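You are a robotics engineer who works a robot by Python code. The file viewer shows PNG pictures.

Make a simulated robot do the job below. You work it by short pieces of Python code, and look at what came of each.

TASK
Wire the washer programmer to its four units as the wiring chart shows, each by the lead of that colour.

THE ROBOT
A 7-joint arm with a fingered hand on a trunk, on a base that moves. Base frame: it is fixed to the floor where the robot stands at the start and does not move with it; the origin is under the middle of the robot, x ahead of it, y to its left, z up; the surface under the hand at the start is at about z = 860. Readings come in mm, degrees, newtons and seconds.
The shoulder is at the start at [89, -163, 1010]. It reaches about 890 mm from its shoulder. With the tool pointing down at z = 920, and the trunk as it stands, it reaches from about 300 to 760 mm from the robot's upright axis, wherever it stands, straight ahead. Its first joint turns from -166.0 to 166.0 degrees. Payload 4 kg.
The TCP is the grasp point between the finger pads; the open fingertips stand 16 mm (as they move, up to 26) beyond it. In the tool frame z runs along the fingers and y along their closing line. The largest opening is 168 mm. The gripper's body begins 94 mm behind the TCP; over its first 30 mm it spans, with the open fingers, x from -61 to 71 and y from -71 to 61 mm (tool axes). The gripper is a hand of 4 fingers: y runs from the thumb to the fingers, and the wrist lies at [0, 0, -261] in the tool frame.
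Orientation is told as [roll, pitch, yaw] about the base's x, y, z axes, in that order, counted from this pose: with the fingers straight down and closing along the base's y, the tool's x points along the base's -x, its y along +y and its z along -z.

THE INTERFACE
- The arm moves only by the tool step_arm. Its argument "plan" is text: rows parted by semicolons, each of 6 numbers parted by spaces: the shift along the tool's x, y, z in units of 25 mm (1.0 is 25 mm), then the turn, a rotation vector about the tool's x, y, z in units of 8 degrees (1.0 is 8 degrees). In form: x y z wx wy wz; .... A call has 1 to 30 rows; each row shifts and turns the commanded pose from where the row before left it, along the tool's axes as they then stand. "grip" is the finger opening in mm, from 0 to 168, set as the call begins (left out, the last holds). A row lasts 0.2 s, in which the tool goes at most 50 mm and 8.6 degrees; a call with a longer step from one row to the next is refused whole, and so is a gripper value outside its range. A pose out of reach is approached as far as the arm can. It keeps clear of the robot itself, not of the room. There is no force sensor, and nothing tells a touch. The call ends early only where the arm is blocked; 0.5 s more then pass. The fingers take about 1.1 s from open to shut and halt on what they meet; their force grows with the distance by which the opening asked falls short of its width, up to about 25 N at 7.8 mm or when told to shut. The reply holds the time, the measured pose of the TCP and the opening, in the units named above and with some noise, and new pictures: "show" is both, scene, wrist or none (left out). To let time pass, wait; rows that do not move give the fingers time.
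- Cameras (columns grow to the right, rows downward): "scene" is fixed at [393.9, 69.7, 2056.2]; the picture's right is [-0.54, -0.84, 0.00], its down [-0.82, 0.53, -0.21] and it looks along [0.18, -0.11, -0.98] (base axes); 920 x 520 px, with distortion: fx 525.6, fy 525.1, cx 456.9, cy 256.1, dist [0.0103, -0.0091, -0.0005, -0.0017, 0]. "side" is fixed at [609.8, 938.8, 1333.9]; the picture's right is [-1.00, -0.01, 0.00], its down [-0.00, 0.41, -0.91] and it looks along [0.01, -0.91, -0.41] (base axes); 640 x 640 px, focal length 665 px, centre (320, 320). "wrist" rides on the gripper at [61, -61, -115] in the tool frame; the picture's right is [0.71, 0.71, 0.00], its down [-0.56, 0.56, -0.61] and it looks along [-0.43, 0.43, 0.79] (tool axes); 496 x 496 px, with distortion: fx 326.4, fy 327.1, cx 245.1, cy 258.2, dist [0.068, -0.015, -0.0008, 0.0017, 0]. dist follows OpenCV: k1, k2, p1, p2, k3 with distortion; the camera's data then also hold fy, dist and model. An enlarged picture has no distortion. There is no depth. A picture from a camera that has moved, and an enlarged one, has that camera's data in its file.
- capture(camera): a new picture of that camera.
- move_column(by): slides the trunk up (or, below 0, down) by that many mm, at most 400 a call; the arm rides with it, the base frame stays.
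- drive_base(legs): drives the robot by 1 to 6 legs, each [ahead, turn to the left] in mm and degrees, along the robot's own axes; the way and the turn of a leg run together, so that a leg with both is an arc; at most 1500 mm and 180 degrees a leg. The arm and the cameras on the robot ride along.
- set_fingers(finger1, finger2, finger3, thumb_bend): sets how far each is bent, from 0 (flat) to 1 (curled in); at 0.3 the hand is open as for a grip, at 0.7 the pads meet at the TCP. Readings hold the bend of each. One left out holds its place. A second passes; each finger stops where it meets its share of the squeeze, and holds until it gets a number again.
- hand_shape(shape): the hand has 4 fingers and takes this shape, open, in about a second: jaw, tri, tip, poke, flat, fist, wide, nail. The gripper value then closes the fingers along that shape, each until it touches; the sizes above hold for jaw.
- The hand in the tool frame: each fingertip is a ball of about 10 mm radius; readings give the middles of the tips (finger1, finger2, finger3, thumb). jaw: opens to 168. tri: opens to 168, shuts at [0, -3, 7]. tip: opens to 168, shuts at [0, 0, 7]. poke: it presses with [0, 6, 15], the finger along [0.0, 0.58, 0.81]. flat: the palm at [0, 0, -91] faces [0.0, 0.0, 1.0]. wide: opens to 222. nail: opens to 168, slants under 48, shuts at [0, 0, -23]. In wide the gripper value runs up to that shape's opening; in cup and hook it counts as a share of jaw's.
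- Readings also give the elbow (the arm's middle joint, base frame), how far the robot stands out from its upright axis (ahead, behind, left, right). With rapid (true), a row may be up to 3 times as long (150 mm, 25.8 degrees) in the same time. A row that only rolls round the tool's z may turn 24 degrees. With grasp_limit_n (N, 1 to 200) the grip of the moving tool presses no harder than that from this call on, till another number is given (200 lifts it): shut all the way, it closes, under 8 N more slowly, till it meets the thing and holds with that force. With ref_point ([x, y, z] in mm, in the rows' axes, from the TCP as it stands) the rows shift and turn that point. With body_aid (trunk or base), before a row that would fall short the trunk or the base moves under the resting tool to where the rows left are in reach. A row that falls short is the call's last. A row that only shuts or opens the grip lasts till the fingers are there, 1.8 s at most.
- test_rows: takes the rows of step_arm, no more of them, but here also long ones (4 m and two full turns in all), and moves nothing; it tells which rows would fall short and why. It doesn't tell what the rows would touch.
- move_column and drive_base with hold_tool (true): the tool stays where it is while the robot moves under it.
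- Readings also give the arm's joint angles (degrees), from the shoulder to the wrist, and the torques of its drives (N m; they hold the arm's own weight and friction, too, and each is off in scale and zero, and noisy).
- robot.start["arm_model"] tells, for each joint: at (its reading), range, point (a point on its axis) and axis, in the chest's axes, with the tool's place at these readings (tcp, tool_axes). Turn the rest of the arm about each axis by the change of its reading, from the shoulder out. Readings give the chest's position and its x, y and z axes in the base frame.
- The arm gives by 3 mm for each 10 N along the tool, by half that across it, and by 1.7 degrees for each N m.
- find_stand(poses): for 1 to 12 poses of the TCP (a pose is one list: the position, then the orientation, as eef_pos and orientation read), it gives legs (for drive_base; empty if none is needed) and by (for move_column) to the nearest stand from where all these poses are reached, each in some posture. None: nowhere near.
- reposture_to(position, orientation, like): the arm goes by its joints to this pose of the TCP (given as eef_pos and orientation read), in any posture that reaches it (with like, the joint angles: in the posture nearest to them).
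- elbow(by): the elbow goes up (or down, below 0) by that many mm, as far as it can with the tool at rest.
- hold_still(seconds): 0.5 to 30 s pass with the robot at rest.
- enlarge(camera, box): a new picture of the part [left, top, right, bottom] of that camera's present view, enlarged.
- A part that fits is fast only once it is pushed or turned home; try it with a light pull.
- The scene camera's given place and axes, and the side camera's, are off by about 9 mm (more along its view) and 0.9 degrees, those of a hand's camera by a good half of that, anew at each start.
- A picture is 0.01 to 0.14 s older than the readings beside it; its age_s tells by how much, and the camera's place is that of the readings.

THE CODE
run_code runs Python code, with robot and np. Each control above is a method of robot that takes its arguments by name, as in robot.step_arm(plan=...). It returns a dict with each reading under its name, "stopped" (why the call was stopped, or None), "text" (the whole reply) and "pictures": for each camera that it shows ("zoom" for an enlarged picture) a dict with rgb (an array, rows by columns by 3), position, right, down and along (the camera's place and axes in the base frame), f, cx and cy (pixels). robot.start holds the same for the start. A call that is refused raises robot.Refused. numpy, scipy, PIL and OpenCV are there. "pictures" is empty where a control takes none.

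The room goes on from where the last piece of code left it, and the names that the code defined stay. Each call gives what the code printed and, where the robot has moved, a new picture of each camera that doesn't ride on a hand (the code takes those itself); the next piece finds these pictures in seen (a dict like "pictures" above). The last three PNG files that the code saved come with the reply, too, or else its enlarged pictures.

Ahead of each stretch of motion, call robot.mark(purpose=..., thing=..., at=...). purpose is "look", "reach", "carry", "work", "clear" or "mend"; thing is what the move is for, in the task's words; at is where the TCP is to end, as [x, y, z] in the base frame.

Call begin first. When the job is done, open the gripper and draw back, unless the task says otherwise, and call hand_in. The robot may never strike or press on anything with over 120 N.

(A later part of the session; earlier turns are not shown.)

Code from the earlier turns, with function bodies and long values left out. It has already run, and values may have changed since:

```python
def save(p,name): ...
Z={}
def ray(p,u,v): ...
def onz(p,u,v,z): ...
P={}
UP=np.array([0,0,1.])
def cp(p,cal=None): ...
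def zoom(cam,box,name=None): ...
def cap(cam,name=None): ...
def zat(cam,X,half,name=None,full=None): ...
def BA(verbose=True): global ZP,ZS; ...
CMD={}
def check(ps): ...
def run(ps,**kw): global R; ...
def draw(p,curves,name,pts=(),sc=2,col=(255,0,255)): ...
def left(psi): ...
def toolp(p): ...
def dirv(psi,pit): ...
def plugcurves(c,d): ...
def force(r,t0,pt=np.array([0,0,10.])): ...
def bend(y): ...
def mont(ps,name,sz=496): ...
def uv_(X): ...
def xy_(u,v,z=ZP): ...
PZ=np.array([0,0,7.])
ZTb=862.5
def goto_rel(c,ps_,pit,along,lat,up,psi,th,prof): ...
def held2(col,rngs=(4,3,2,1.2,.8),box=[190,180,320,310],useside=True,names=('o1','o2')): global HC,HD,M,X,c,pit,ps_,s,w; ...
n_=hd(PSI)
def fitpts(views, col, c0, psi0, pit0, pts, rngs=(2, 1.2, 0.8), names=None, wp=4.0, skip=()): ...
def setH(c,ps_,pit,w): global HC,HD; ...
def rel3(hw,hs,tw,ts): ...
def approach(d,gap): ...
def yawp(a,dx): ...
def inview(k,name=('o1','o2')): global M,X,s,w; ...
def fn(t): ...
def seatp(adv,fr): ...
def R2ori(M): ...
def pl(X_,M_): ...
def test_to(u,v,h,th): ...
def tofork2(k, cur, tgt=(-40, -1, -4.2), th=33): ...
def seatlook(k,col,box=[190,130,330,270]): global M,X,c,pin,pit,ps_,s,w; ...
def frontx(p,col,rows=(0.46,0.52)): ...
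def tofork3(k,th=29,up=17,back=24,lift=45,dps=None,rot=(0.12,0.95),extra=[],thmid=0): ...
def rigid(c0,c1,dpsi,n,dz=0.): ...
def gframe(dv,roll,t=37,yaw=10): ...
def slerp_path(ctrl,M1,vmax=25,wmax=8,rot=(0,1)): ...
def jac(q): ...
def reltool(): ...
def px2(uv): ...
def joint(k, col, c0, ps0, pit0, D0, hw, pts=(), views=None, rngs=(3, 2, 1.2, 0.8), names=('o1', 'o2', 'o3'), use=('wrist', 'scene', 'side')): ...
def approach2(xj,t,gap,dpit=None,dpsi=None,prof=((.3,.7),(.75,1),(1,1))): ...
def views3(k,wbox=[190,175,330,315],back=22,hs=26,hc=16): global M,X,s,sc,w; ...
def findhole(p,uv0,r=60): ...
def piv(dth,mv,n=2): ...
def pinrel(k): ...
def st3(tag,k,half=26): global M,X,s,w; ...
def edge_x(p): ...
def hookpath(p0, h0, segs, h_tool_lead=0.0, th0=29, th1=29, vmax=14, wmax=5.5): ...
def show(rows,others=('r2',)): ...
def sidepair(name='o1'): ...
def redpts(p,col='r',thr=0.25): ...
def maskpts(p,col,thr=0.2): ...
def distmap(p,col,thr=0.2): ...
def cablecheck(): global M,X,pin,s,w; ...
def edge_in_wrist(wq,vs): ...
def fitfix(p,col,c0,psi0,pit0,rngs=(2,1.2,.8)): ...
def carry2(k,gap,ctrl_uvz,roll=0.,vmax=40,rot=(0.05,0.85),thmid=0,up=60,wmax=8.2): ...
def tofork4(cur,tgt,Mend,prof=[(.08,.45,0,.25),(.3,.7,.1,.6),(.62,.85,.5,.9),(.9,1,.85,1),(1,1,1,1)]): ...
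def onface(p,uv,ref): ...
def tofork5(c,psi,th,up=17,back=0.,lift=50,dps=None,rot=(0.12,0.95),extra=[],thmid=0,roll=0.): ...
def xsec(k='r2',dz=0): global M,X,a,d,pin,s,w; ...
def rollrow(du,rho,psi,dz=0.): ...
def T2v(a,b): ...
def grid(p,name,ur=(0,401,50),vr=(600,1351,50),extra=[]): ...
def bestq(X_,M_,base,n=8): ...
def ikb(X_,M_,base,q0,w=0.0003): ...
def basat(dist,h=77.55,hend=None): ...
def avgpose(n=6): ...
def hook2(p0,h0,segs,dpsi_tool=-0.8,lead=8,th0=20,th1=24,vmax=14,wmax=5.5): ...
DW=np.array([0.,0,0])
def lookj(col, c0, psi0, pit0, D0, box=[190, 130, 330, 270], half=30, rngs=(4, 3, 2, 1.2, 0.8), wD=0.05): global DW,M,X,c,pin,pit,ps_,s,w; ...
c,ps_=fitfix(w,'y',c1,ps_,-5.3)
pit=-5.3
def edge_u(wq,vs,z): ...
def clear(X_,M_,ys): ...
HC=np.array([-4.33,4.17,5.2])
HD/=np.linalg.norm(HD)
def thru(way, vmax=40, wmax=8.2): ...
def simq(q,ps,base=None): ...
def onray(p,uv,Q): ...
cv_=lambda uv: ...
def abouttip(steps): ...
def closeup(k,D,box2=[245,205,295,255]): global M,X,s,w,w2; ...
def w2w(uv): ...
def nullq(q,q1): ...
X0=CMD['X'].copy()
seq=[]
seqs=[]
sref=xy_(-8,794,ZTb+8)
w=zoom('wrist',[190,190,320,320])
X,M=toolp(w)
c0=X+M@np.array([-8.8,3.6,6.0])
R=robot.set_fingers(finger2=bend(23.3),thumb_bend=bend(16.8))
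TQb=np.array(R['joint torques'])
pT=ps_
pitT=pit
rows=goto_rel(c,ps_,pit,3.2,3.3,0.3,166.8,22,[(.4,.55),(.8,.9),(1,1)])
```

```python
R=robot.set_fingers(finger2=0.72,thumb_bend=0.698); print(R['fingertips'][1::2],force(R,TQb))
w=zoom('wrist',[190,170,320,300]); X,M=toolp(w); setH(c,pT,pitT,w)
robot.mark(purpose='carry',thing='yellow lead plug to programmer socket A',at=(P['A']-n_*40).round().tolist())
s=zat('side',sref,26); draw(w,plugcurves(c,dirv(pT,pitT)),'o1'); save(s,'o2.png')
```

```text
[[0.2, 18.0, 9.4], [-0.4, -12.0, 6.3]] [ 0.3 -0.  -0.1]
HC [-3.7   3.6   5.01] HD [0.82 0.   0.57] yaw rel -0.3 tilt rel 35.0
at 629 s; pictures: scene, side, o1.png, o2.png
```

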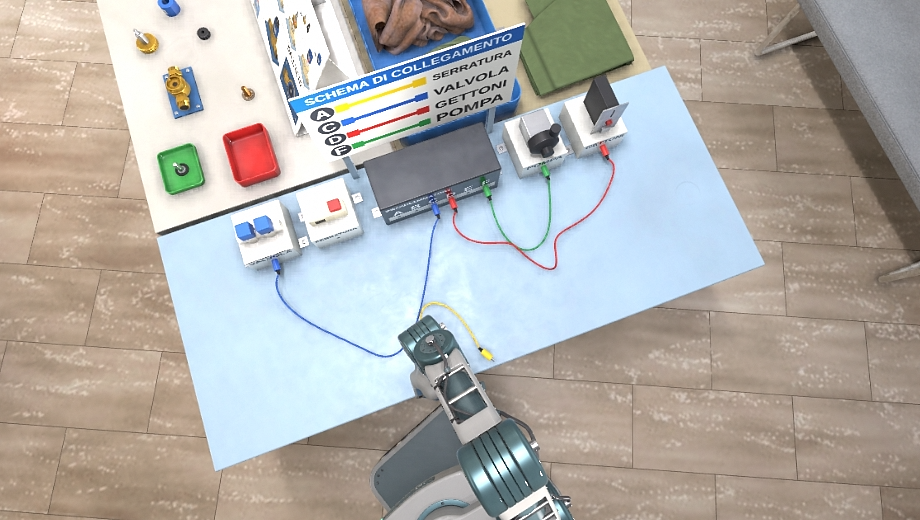

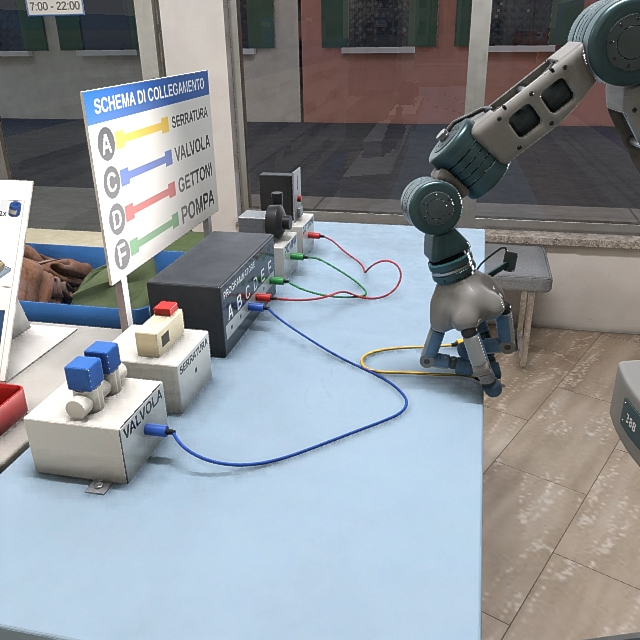

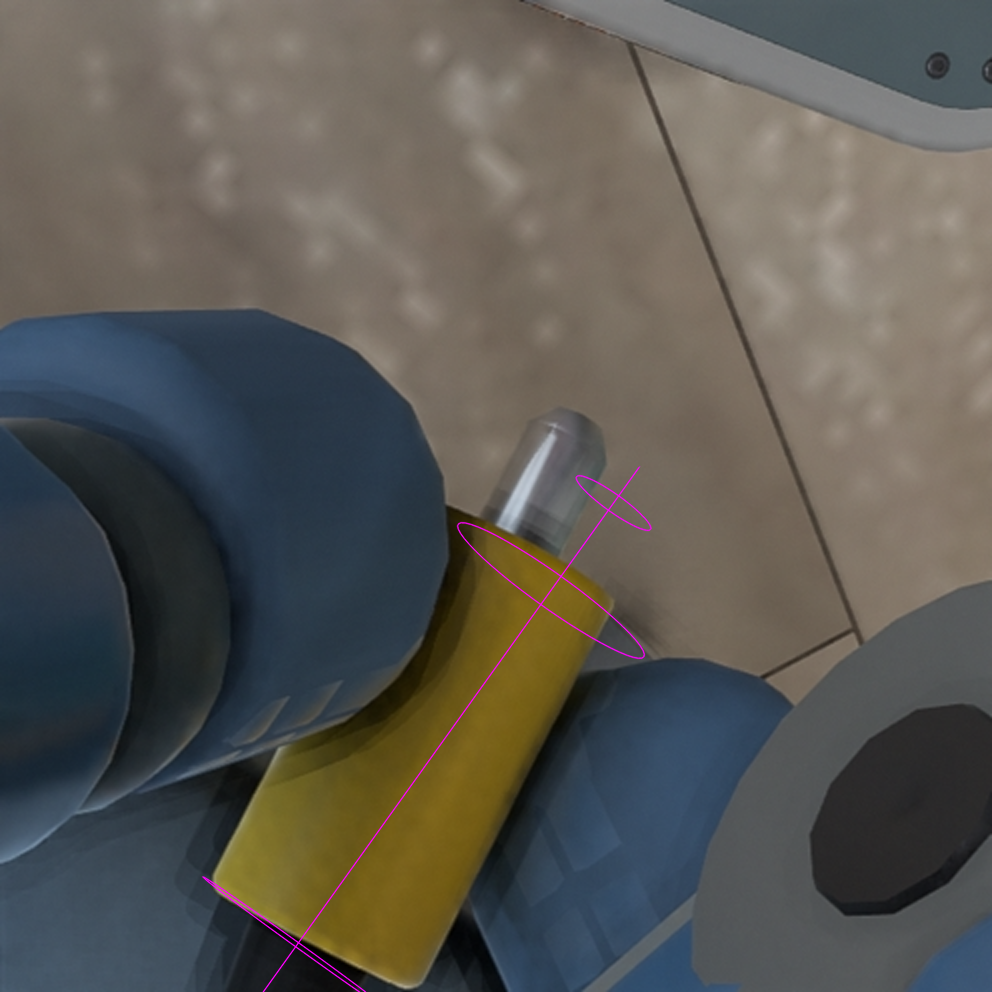

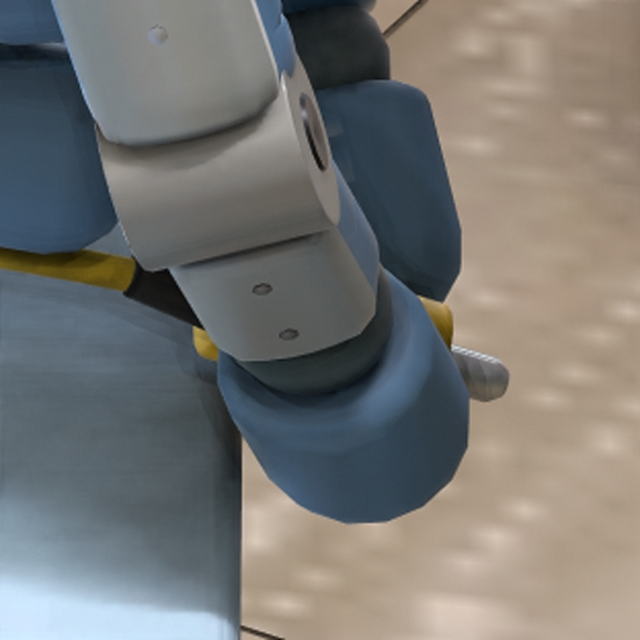

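```python
c,ps_,pit=fitpts([w,s],'y',c+left(167)*1.0,172,-13,[(0,22.4,(580,418)),(1,22.4,(1018,764)),(1,-22.8,(258,556))],names=('o1','o2'),skip=(1,))
setH(c,ps_,pit,w); r_=PZ-HC; print('ahead %.1f above %.1f'%(r_@HD,np.cross(HD,[0,1,0])@r_))
OFF=np.array([0.3,-1.6,0.])
way=[(-12,790,24,166,22,0),(20,802,70,156,21,0),(75,825,160,122,20,0),(120,830,205,84,23,0)]
ps=thru(way,vmax=32); t=check(ps); print(len(ps),t.split('\n')[0]); o=simq(R['joint angles'],ps); print(o[::3].round(),o[:,0].max())
```

```text
rp 6.85 side shift 1.5 psi 175.0 pit -15.5
HC [-3.25  2.    4.95] HD [ 0.79 -0.14  0.6 ] yaw rel 7.8 tilt rel 37.5
ahead 4.1 above -0.4
13 every row is in reach
[[104. -92.  24. 113. -10.  63. -71.   0.]
 [ 96. -79.  19. 105. -28.  73. -41.   0.]
 [ 82. -56.  12. 103. -54.  75.  -3.   0.]
 [ 74. -39.  10. 100. -69.  72.  28.   0.]
 [ 72. -34.   7. 100. -71.  68.  44.   0.]] 103.59346400628678
at 629 s; pictures: scene, side, o1.png, o2.png
```

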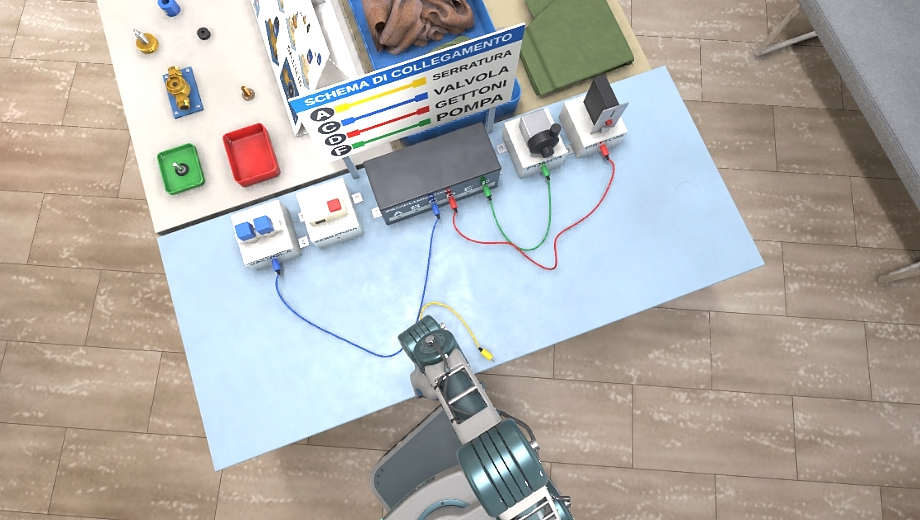

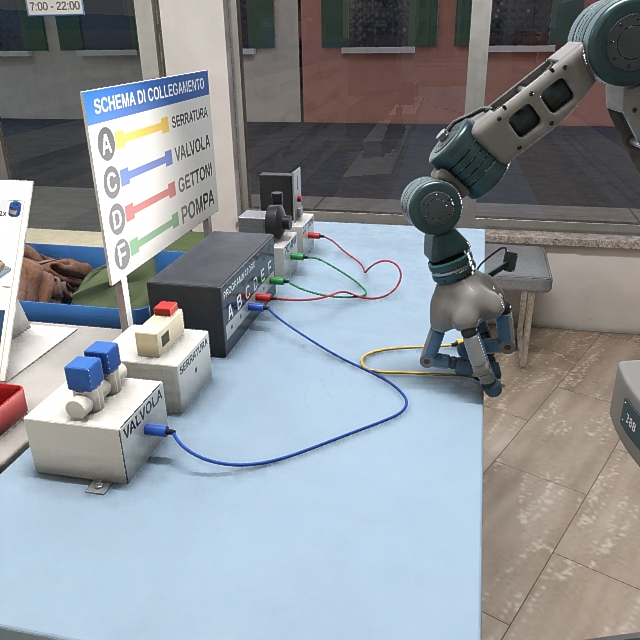

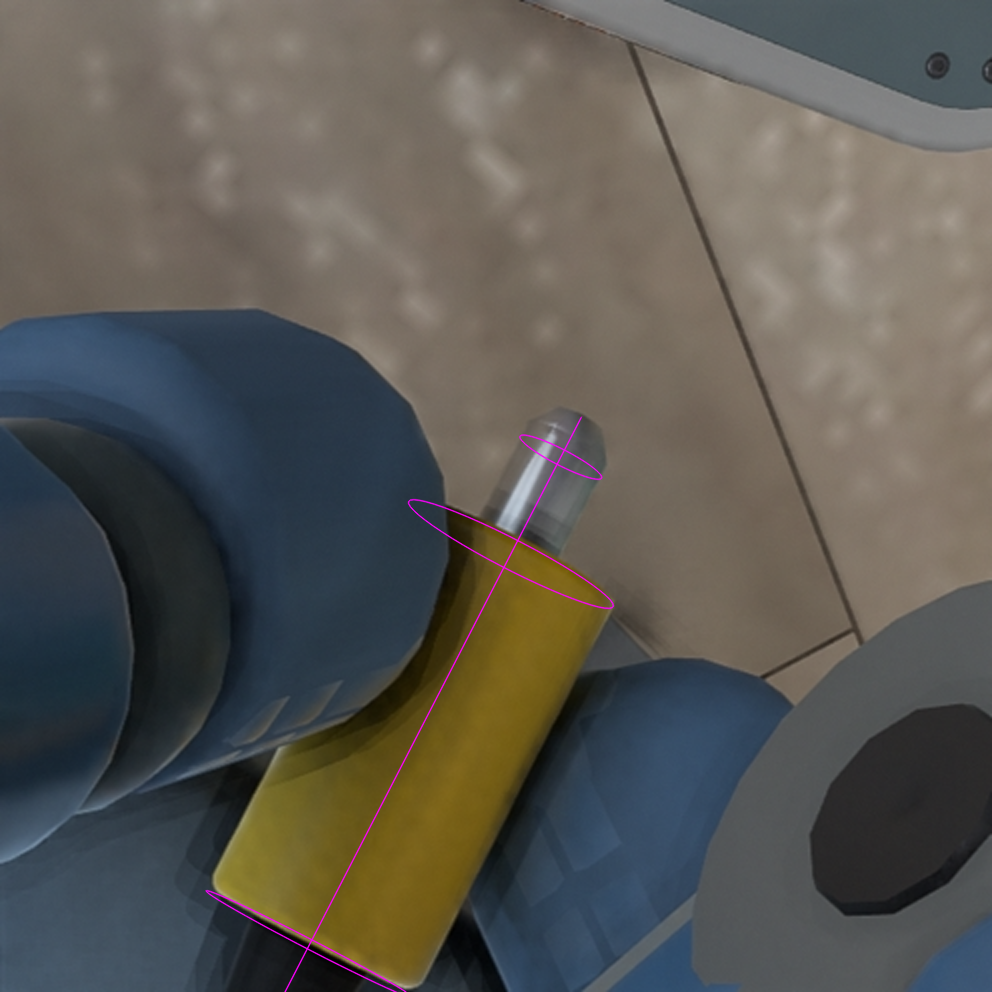

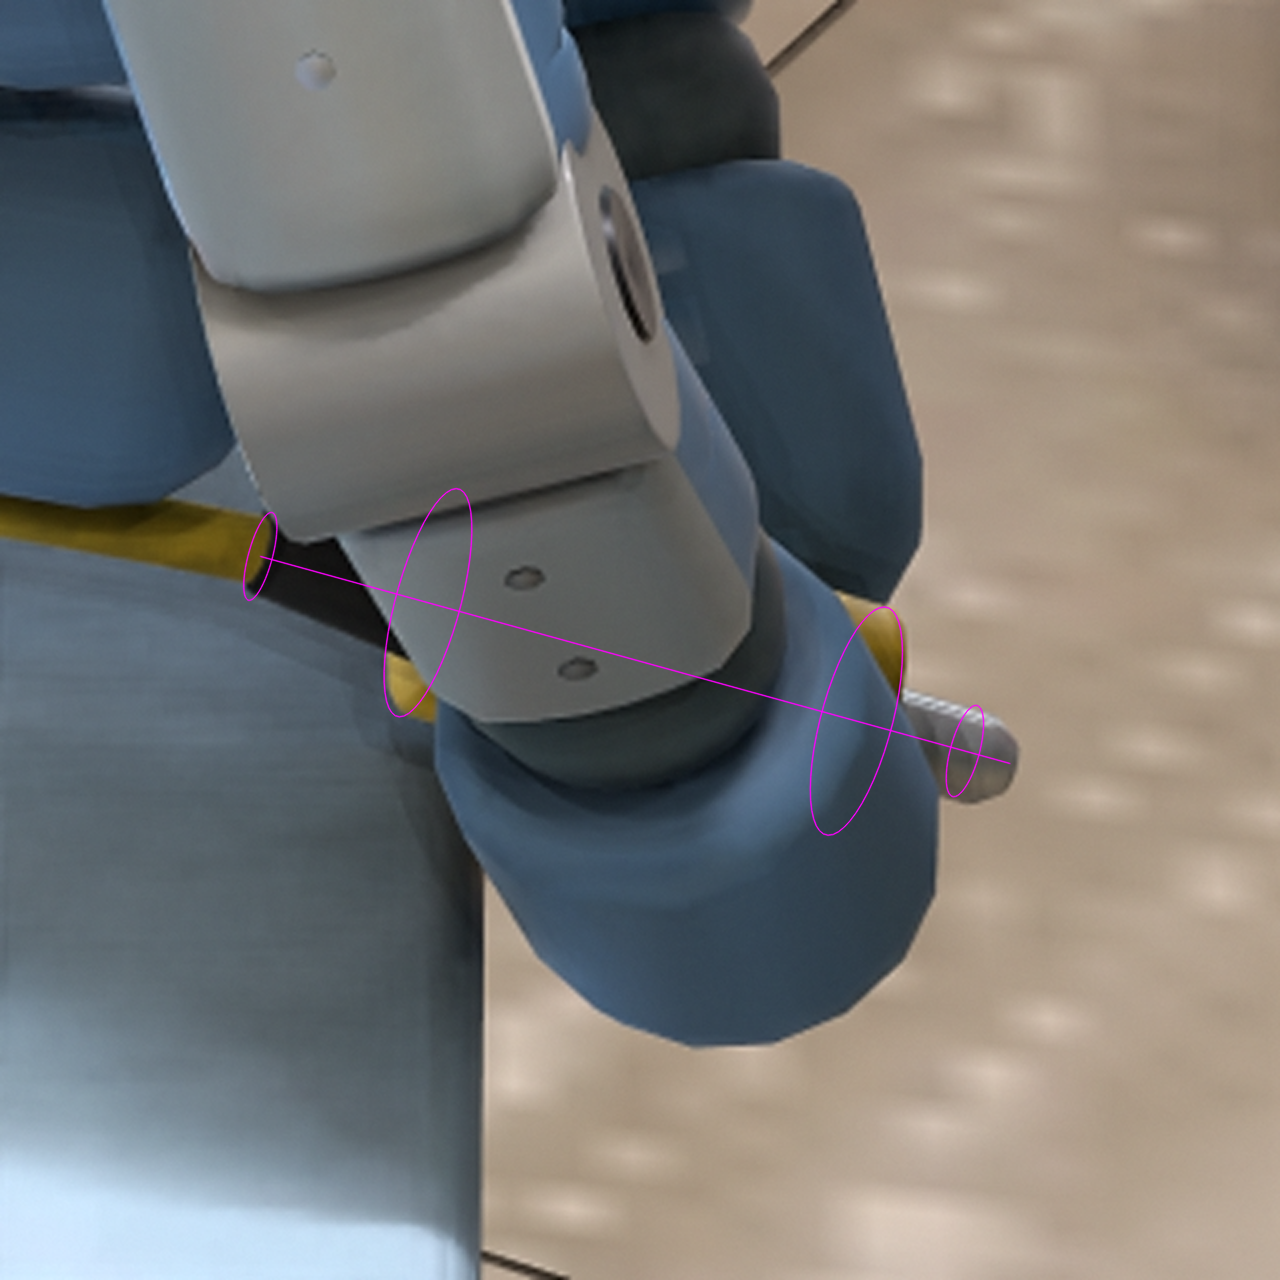

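```python
ps=thru([(-12,790,24,166,22,0),(20,802,70,156,21,0),(75,825,160,122,20,0),(120,830,205,84,23,0)],vmax=32)
print(len(ps),check(ps)); qq=simq(R['joint angles'],ps); print(qq[:,0].round(0),qq[:,-1].round(1))
robot.mark(purpose='carry',thing='yellow plug to socket A',at=ps[-1][0].round(0).tolist())
run(ps)
print(R['text'])
sc=cap('scene'); sd=cap('side'); w=cap('wrist','w')
p=zat('scene',xy_(120,760,ZTb),70,'sc'); p=zat('side',xy_(120,760,ZTb+60),150,'sd')
```

```text
13 every row is in reach
fingertips at the last pose, as now bent (base frame): [[513.0, 79.0, 1112.0], [536.0, 122.0, 1065.0], [514.0, 89.0, 1086.0], [506.0, 124.0, 1068.0]]
[104. 102. 100.  96.  91.  86.  82.  78.  75.  74.  73.  72.  72.] [0. 0. 0. 0. 0. 0. 0. 0. 0. 0. 0. 0. 0.]
t 631.8 pos [518.5, 120.3, 1073.9] err [-0.86, 1.65, -0.04] [0.19, -0.11, -0.14] q [70.6, -32.2, 7.2, 99.3, -72.8, 67.8, 46.0] stopped None
clock: 631.8
eef_pos: [518.5, 120.3, 1073.9]
orientation: [0.1, 23.2, -96.1]
finger_gap: 48.9
shape: fingers
bend: [1.0, 0.65, 0.71, 0.68]
fingertips: [[-23.1, 0.4, -52.2], [0.5, 17.0, 9.8], [-24.1, -0.3, -24.7], [-0.4, -12.0, 6.3]]
joint angles: [70.6, -32.2, 7.2, 99.3, -72.8, 67.8, 46.0]
joint torques: [0.03, -0.34, -8.35, -4.44, -0.62, -0.59, 0.04]
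elbow: [265.6, 73.3, 1348.6]
joints allow a turn about the tool's z of: [130.0, -230.0]
trunk travel left (down, up): [-574.0, 16.0]
robot x, y, heading: [73.8, 244.2, 8.9]
stands out: [484.0, 261.0, 267.0, 388.0]
chest position: [70.8, 246.3, 1090.1]
chest axes: [[0.9888, 0.1492, 0.0001], [-0.1492, 0.9888, 0.0002], [-0.0001, -0.0002, 1.0]]
at 632 s; pictures: scene, side, w.png, sc.png, sd.png
```

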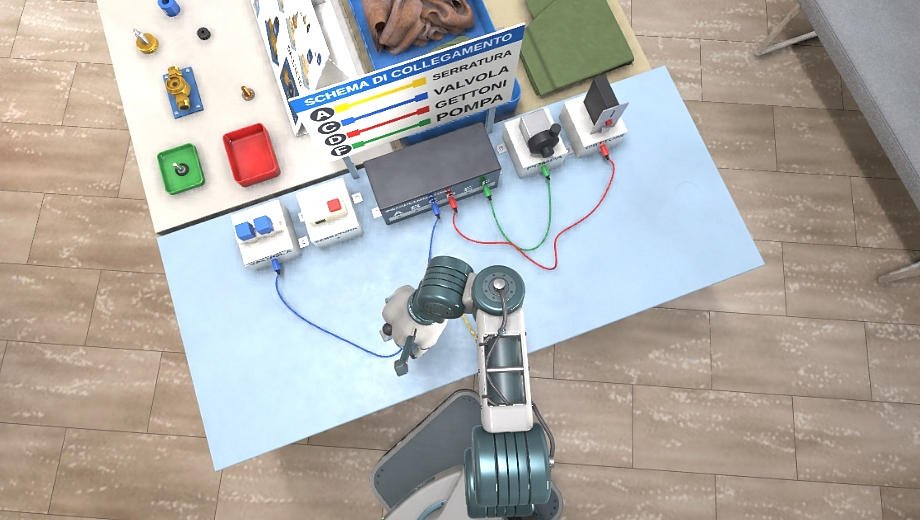

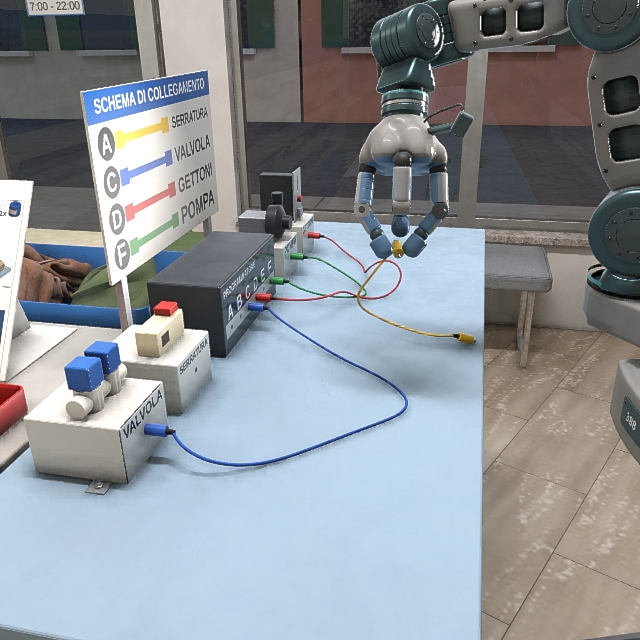

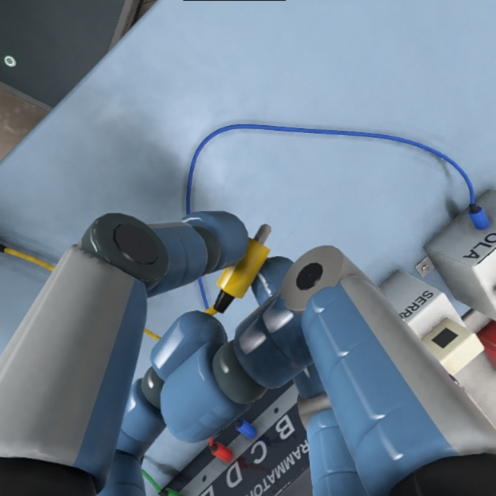

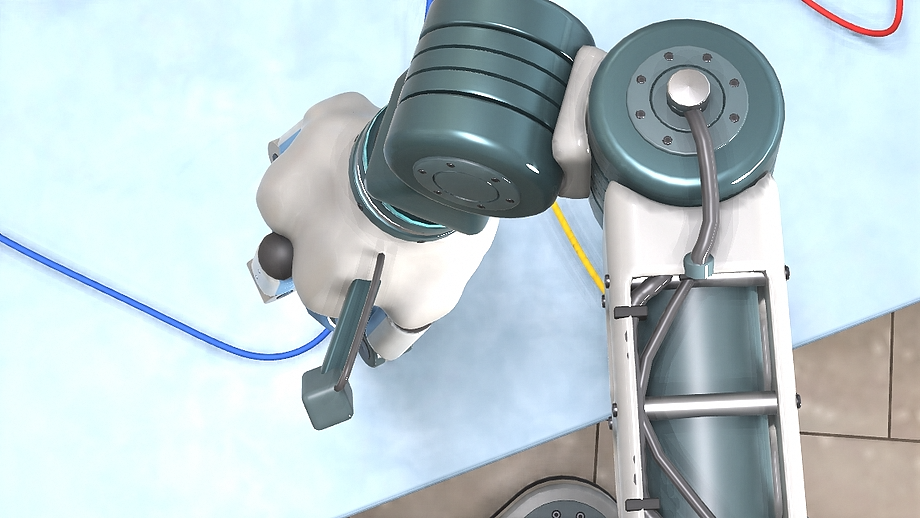

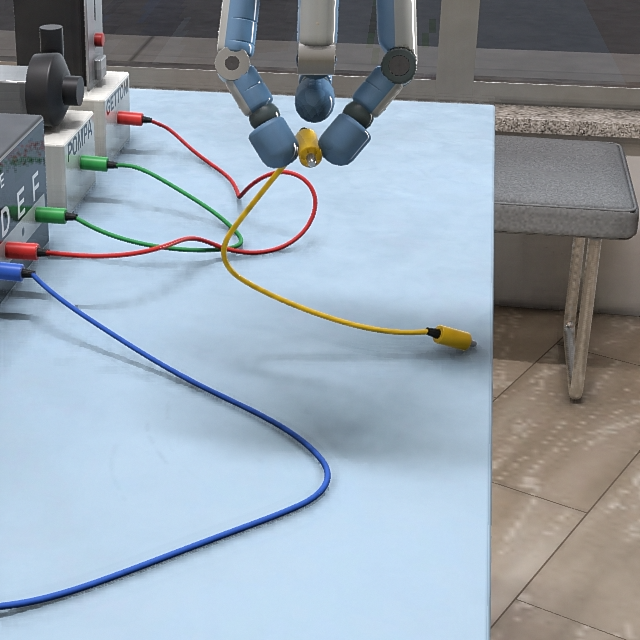

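```python
p=Z['sd']
for uv in [(455,339),(475,345),(430,331)]:
    o,d=ray(cp(p),*uv); t=(ZP+3-o[2])/d[2]; X=o+d*t; print(uv,uv_(X).round(1))
print('A',uv_(P['A']),'SER',uv_(P['SER']))
```

```text
(455, 339) [ 27.7 666.1]
(475, 345) [ 13.1 673.6]
(430, 331) [ 46.5 655.5]
A [385.69 756.74] SER [386.71 898.51]
at 632 s; pictures: none, as the robot has not moved
```

```python
ps=thru([(128,868,212,82,23,0),(135,905,218,80,23,0)],vmax=26)
print(len(ps),check(ps)); qq=simq(R['joint angles'],ps); print(qq[:,0].round(0),qq[:,-1].round(1))
robot.mark(purpose='carry',thing='yellow plug to socket A (drawing its other end along)',at=ps[-1][0].round(0).tolist())
run(ps)
w=cap('wrist','w')
p=zat('scene',xy_(120,760,ZTb),70,'sc'); p=zat('side',xy_(120,760,ZTb+60),150,'sd')
```

```text
4 every row is in reach
fingertips at the last pose, as now bent (base frame): [[541.0, 150.0, 1125.0], [566.0, 191.0, 1078.0], [543.0, 160.0, 1099.0], [537.0, 195.0, 1081.0]]
[70. 68. 65. 64.] [0. 0. 0. 0.]
t 633.4 pos [547.7, 191.4, 1086.1] err [-2.29, 2.72, -0.84] [0.11, 0.07, 0.34] q [62.3, -34.9, 3.9, 100.2, -67.4, 65.2, 55.4] stopped None
at 634 s; pictures: scene, side, w.png, sc.png, sd.png
```

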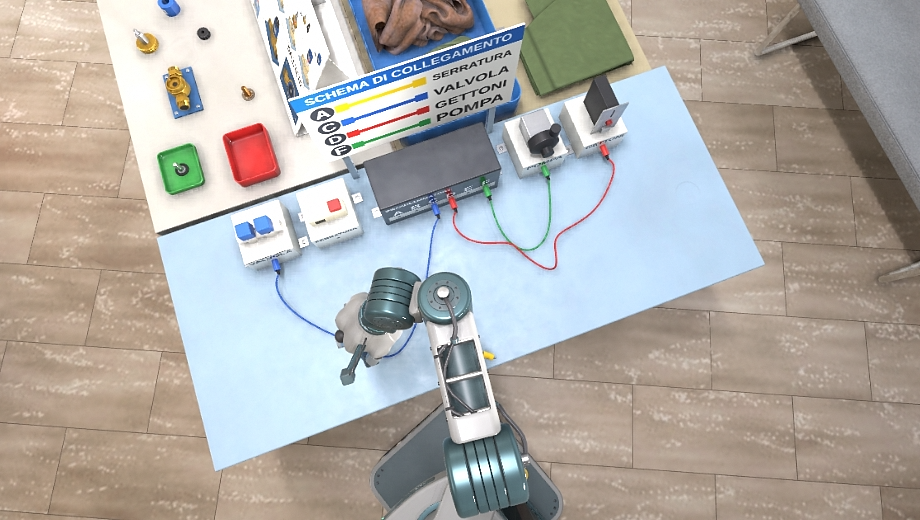

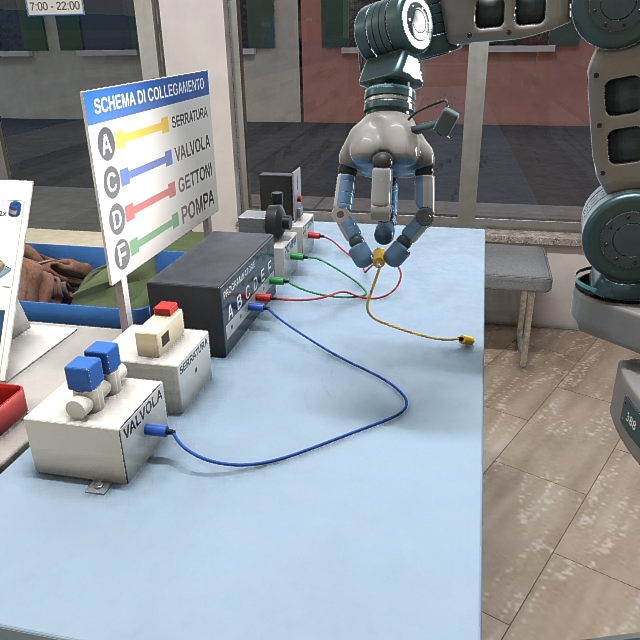

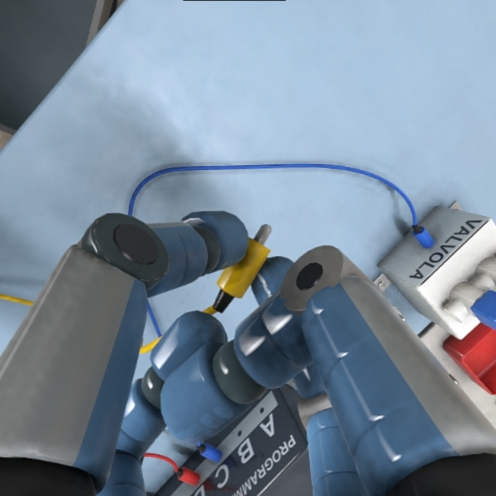

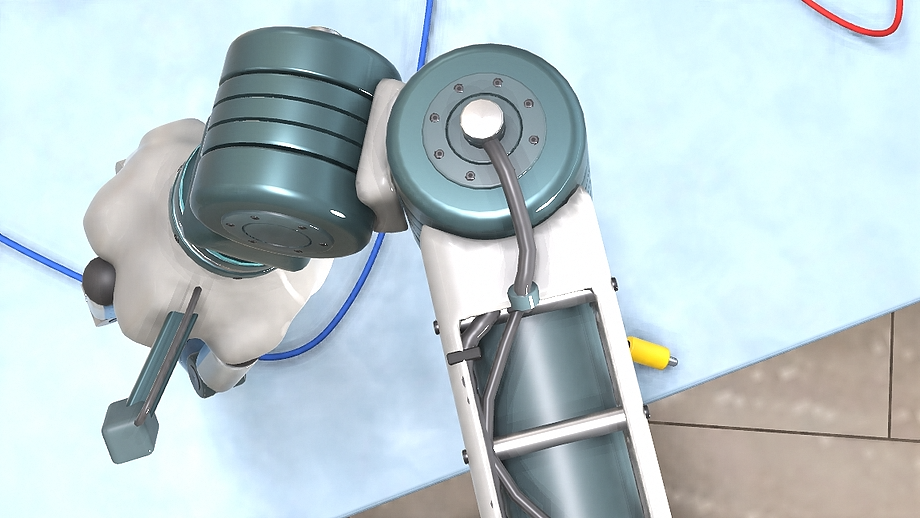

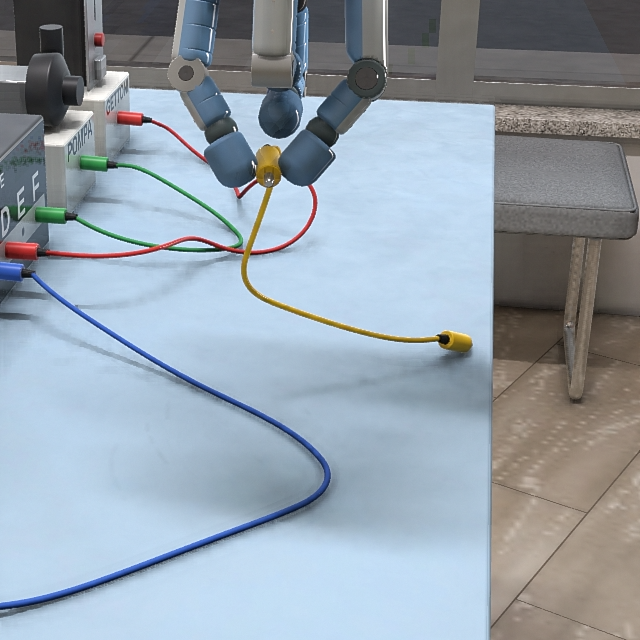

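```python
for nm,uvs in (('sd',[(457,342),(442,339)]),('sc',[(648,353),(676,362)])):
    p=Z[nm]
    for uv in uvs:
        X=onz(cp(p),*uv,ZP+1); print(nm,uv,uv_(X).round(1))
print(R['text'])
```

```text
sd (457, 342) [ 26.1 666.8]
sd (442, 339) [ 37.2 663.7]
sc (648, 353) [ 26.9 673. ]
sc (676, 362) [ 16.2 659.2]
clock: 633.4
eef_pos: [547.7, 191.4, 1086.1]
orientation: [-0.1, 23.1, -99.7]
finger_gap: 48.9
shape: fingers
bend: [1.0, 0.65, 0.71, 0.68]
fingertips: [[-23.1, 0.4, -52.2], [0.5, 17.0, 9.8], [-24.1, -0.3, -24.7], [-0.4, -12.0, 6.3]]
joint angles: [62.3, -34.9, 3.9, 100.2, -67.4, 65.2, 55.4]
joint torques: [0.13, 0.26, -8.34, -4.47, -0.54, -0.74, 0.03]
elbow: [276.7, 102.8, 1348.0]
joints allow a turn about the tool's z of: [120.0, -250.0]
trunk travel left (down, up): [-574.0, 16.0]
robot x, y, heading: [73.8, 244.2, 8.9]
stands out: [522.0, 261.0, 267.0, 325.0]
chest position: [70.9, 246.4, 1090.1]
chest axes: [[0.9888, 0.1492, 0.0001], [-0.1492, 0.9888, 0.0001], [-0.0001, -0.0001, 1.0]]
at 634 s; pictures: none, as the robot has not moved
```

```python
ps=thru([(137,945,224,78,23,0),(138,982,230,75,23,0)],vmax=22)
print(len(ps),check(ps)); qq=simq(R['joint angles'],ps); print(qq[:,0].round(0),qq[:,-1].round(1))
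robot.mark(purpose='carry',thing='yellow plug to socket A (drawing its other end along)',at=ps[-1][0].round(0).tolist())
run(ps)
w=cap('wrist','w')
p=zat('scene',xy_(120,760,ZTb),70,'sc'); p=zat('side',xy_(120,760,ZTb+60),150,'sd')
```

```text
5 every row is in reach
fingertips at the last pose, as now bent (base frame): [[557.0, 225.0, 1137.0], [585.0, 264.0, 1090.0], [559.0, 235.0, 1111.0], [557.0, 271.0, 1093.0]]
[62. 60. 58. 56. 55.] [0. 0. 0. 0. 0.]
t 635.2 pos [568.4, 265.7, 1098.6] err [-0.88, 2.43, -0.34] [0.1, -0.03, 0.0] q [55.2, -40.9, 0.4, 100.7, -58.1, 62.9, 65.2] stopped None
at 636 s; pictures: scene, side, w.png, sc.png, sd.png
```

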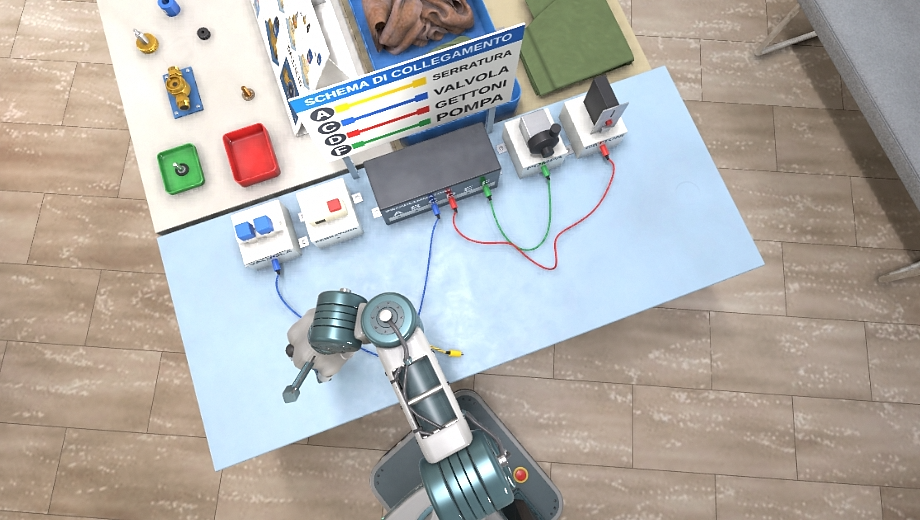

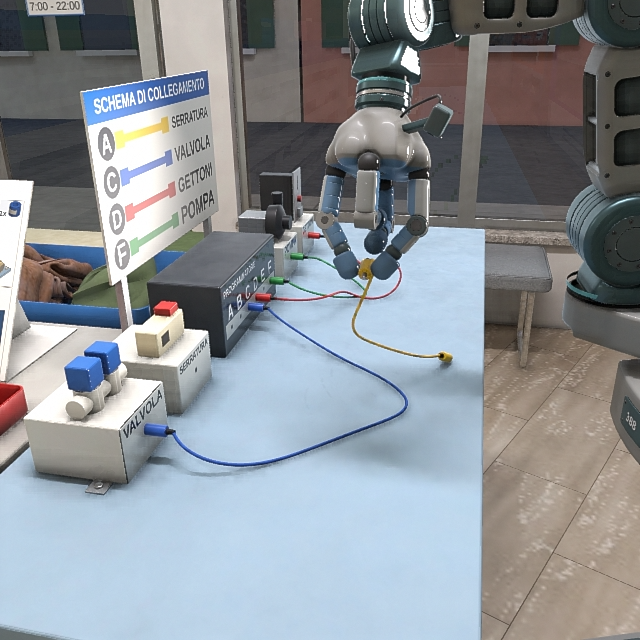

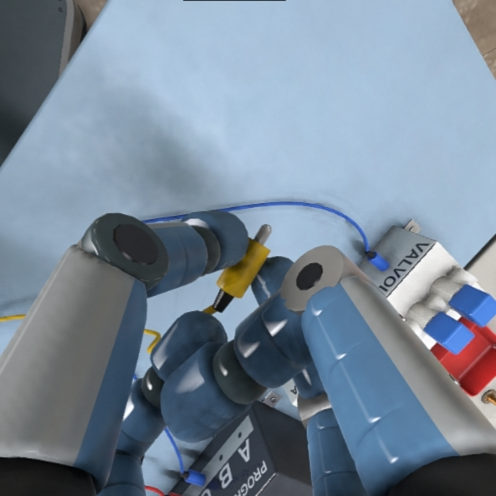

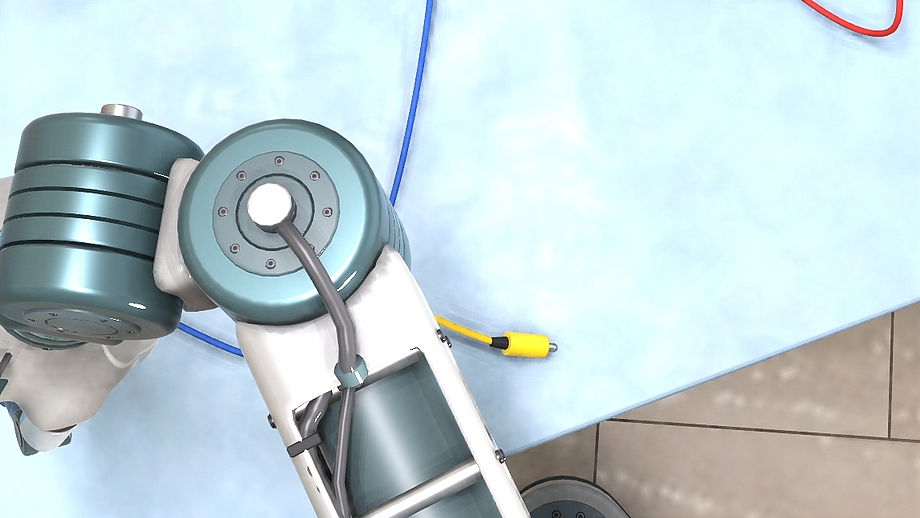

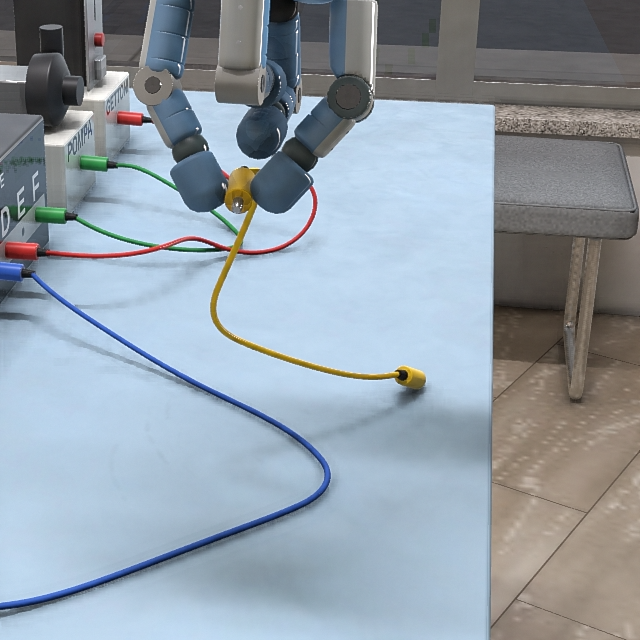

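```python
for nm,uvs in (('sc',[(527,346),(556,348)]),):
    p=Z[nm]
    for uv in uvs:
        X=onz(cp(p),*uv,ZP+1); print(nm,uv,uv_(X).round(1))
print('old',HC,HD)
HC0,HD0=HC.copy(),HD.copy()
held2('y')
```

```text
sc (527, 346) [ 55.6 739.4]
sc (556, 348) [ 48.6 723.6]
old [-3.25  2.    4.95] [ 0.79 -0.14  0.6 ]
edges [('wrist', 'body', 84), ('wrist', 'boot', 24), ('side', 'body', 46), ('side', 'boot', 1)] med res 0.179 rp 6.71
HC [-4.55  2.83  6.83] HD [ 0.82 -0.05  0.57] grip behind centre -4.5 depth 1.6 lat 0.3 yaw rel 2.7 tilt rel 34.7 c [ 570.08  261.54 1090.92] psi 77.6 pit -11.6
at 636 s; pictures: o1.png, o2.png
```

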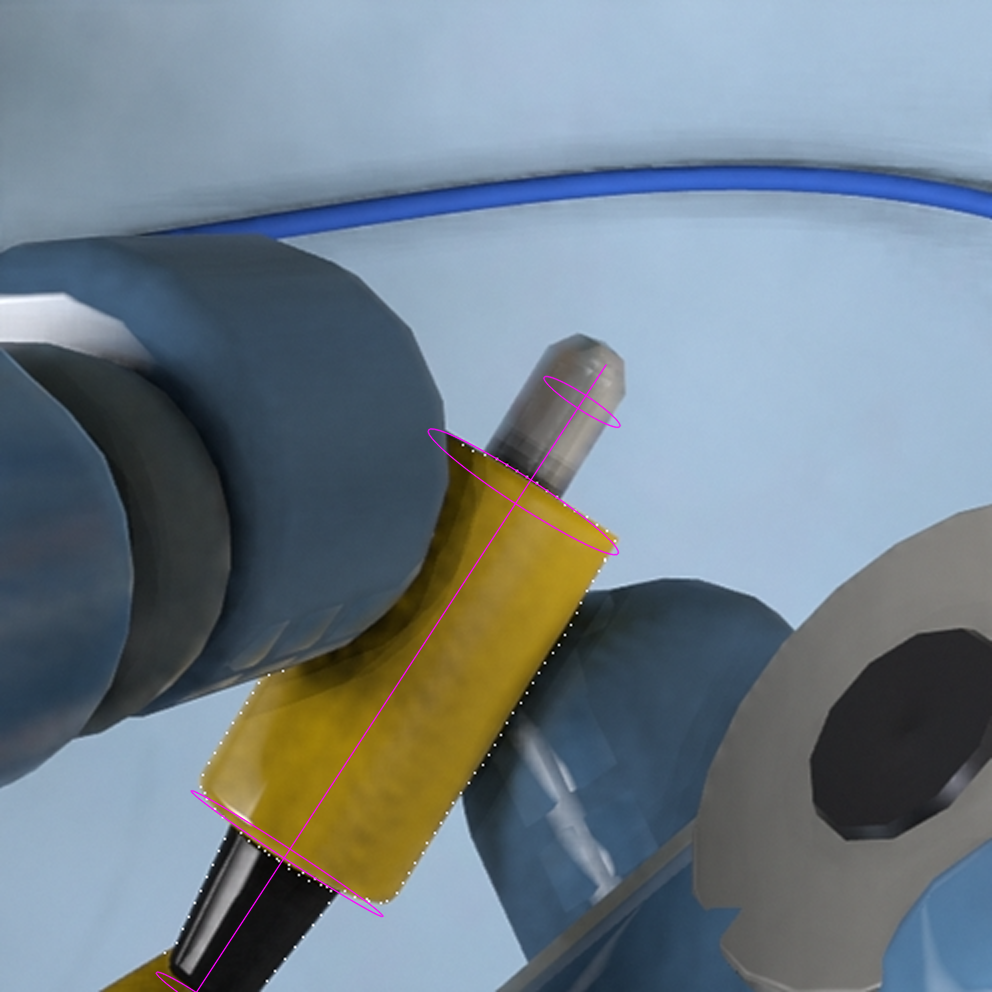

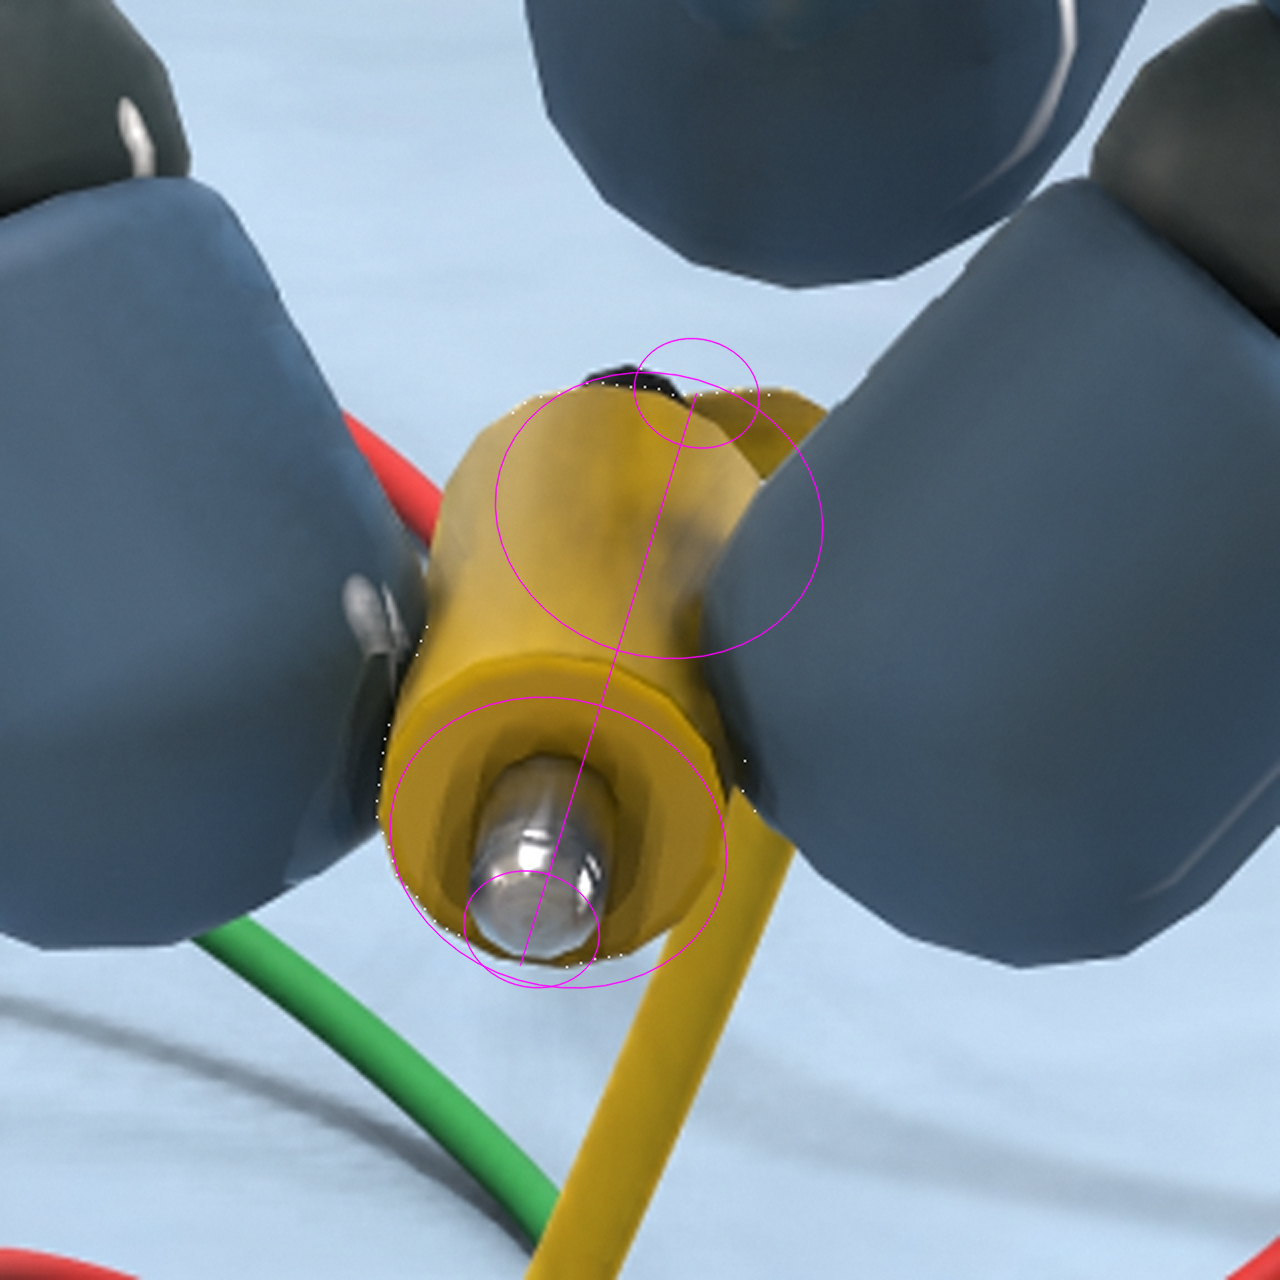

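```python
HC,HD=HC0.copy(),HD0.copy()
draw(w,plugcurves(X+M@HC,M@HD),'o1'); draw(s,plugcurves(X+M@HC,M@HD),'o2')
```

```text
at 636 s; pictures: o1.png, o2.png
```

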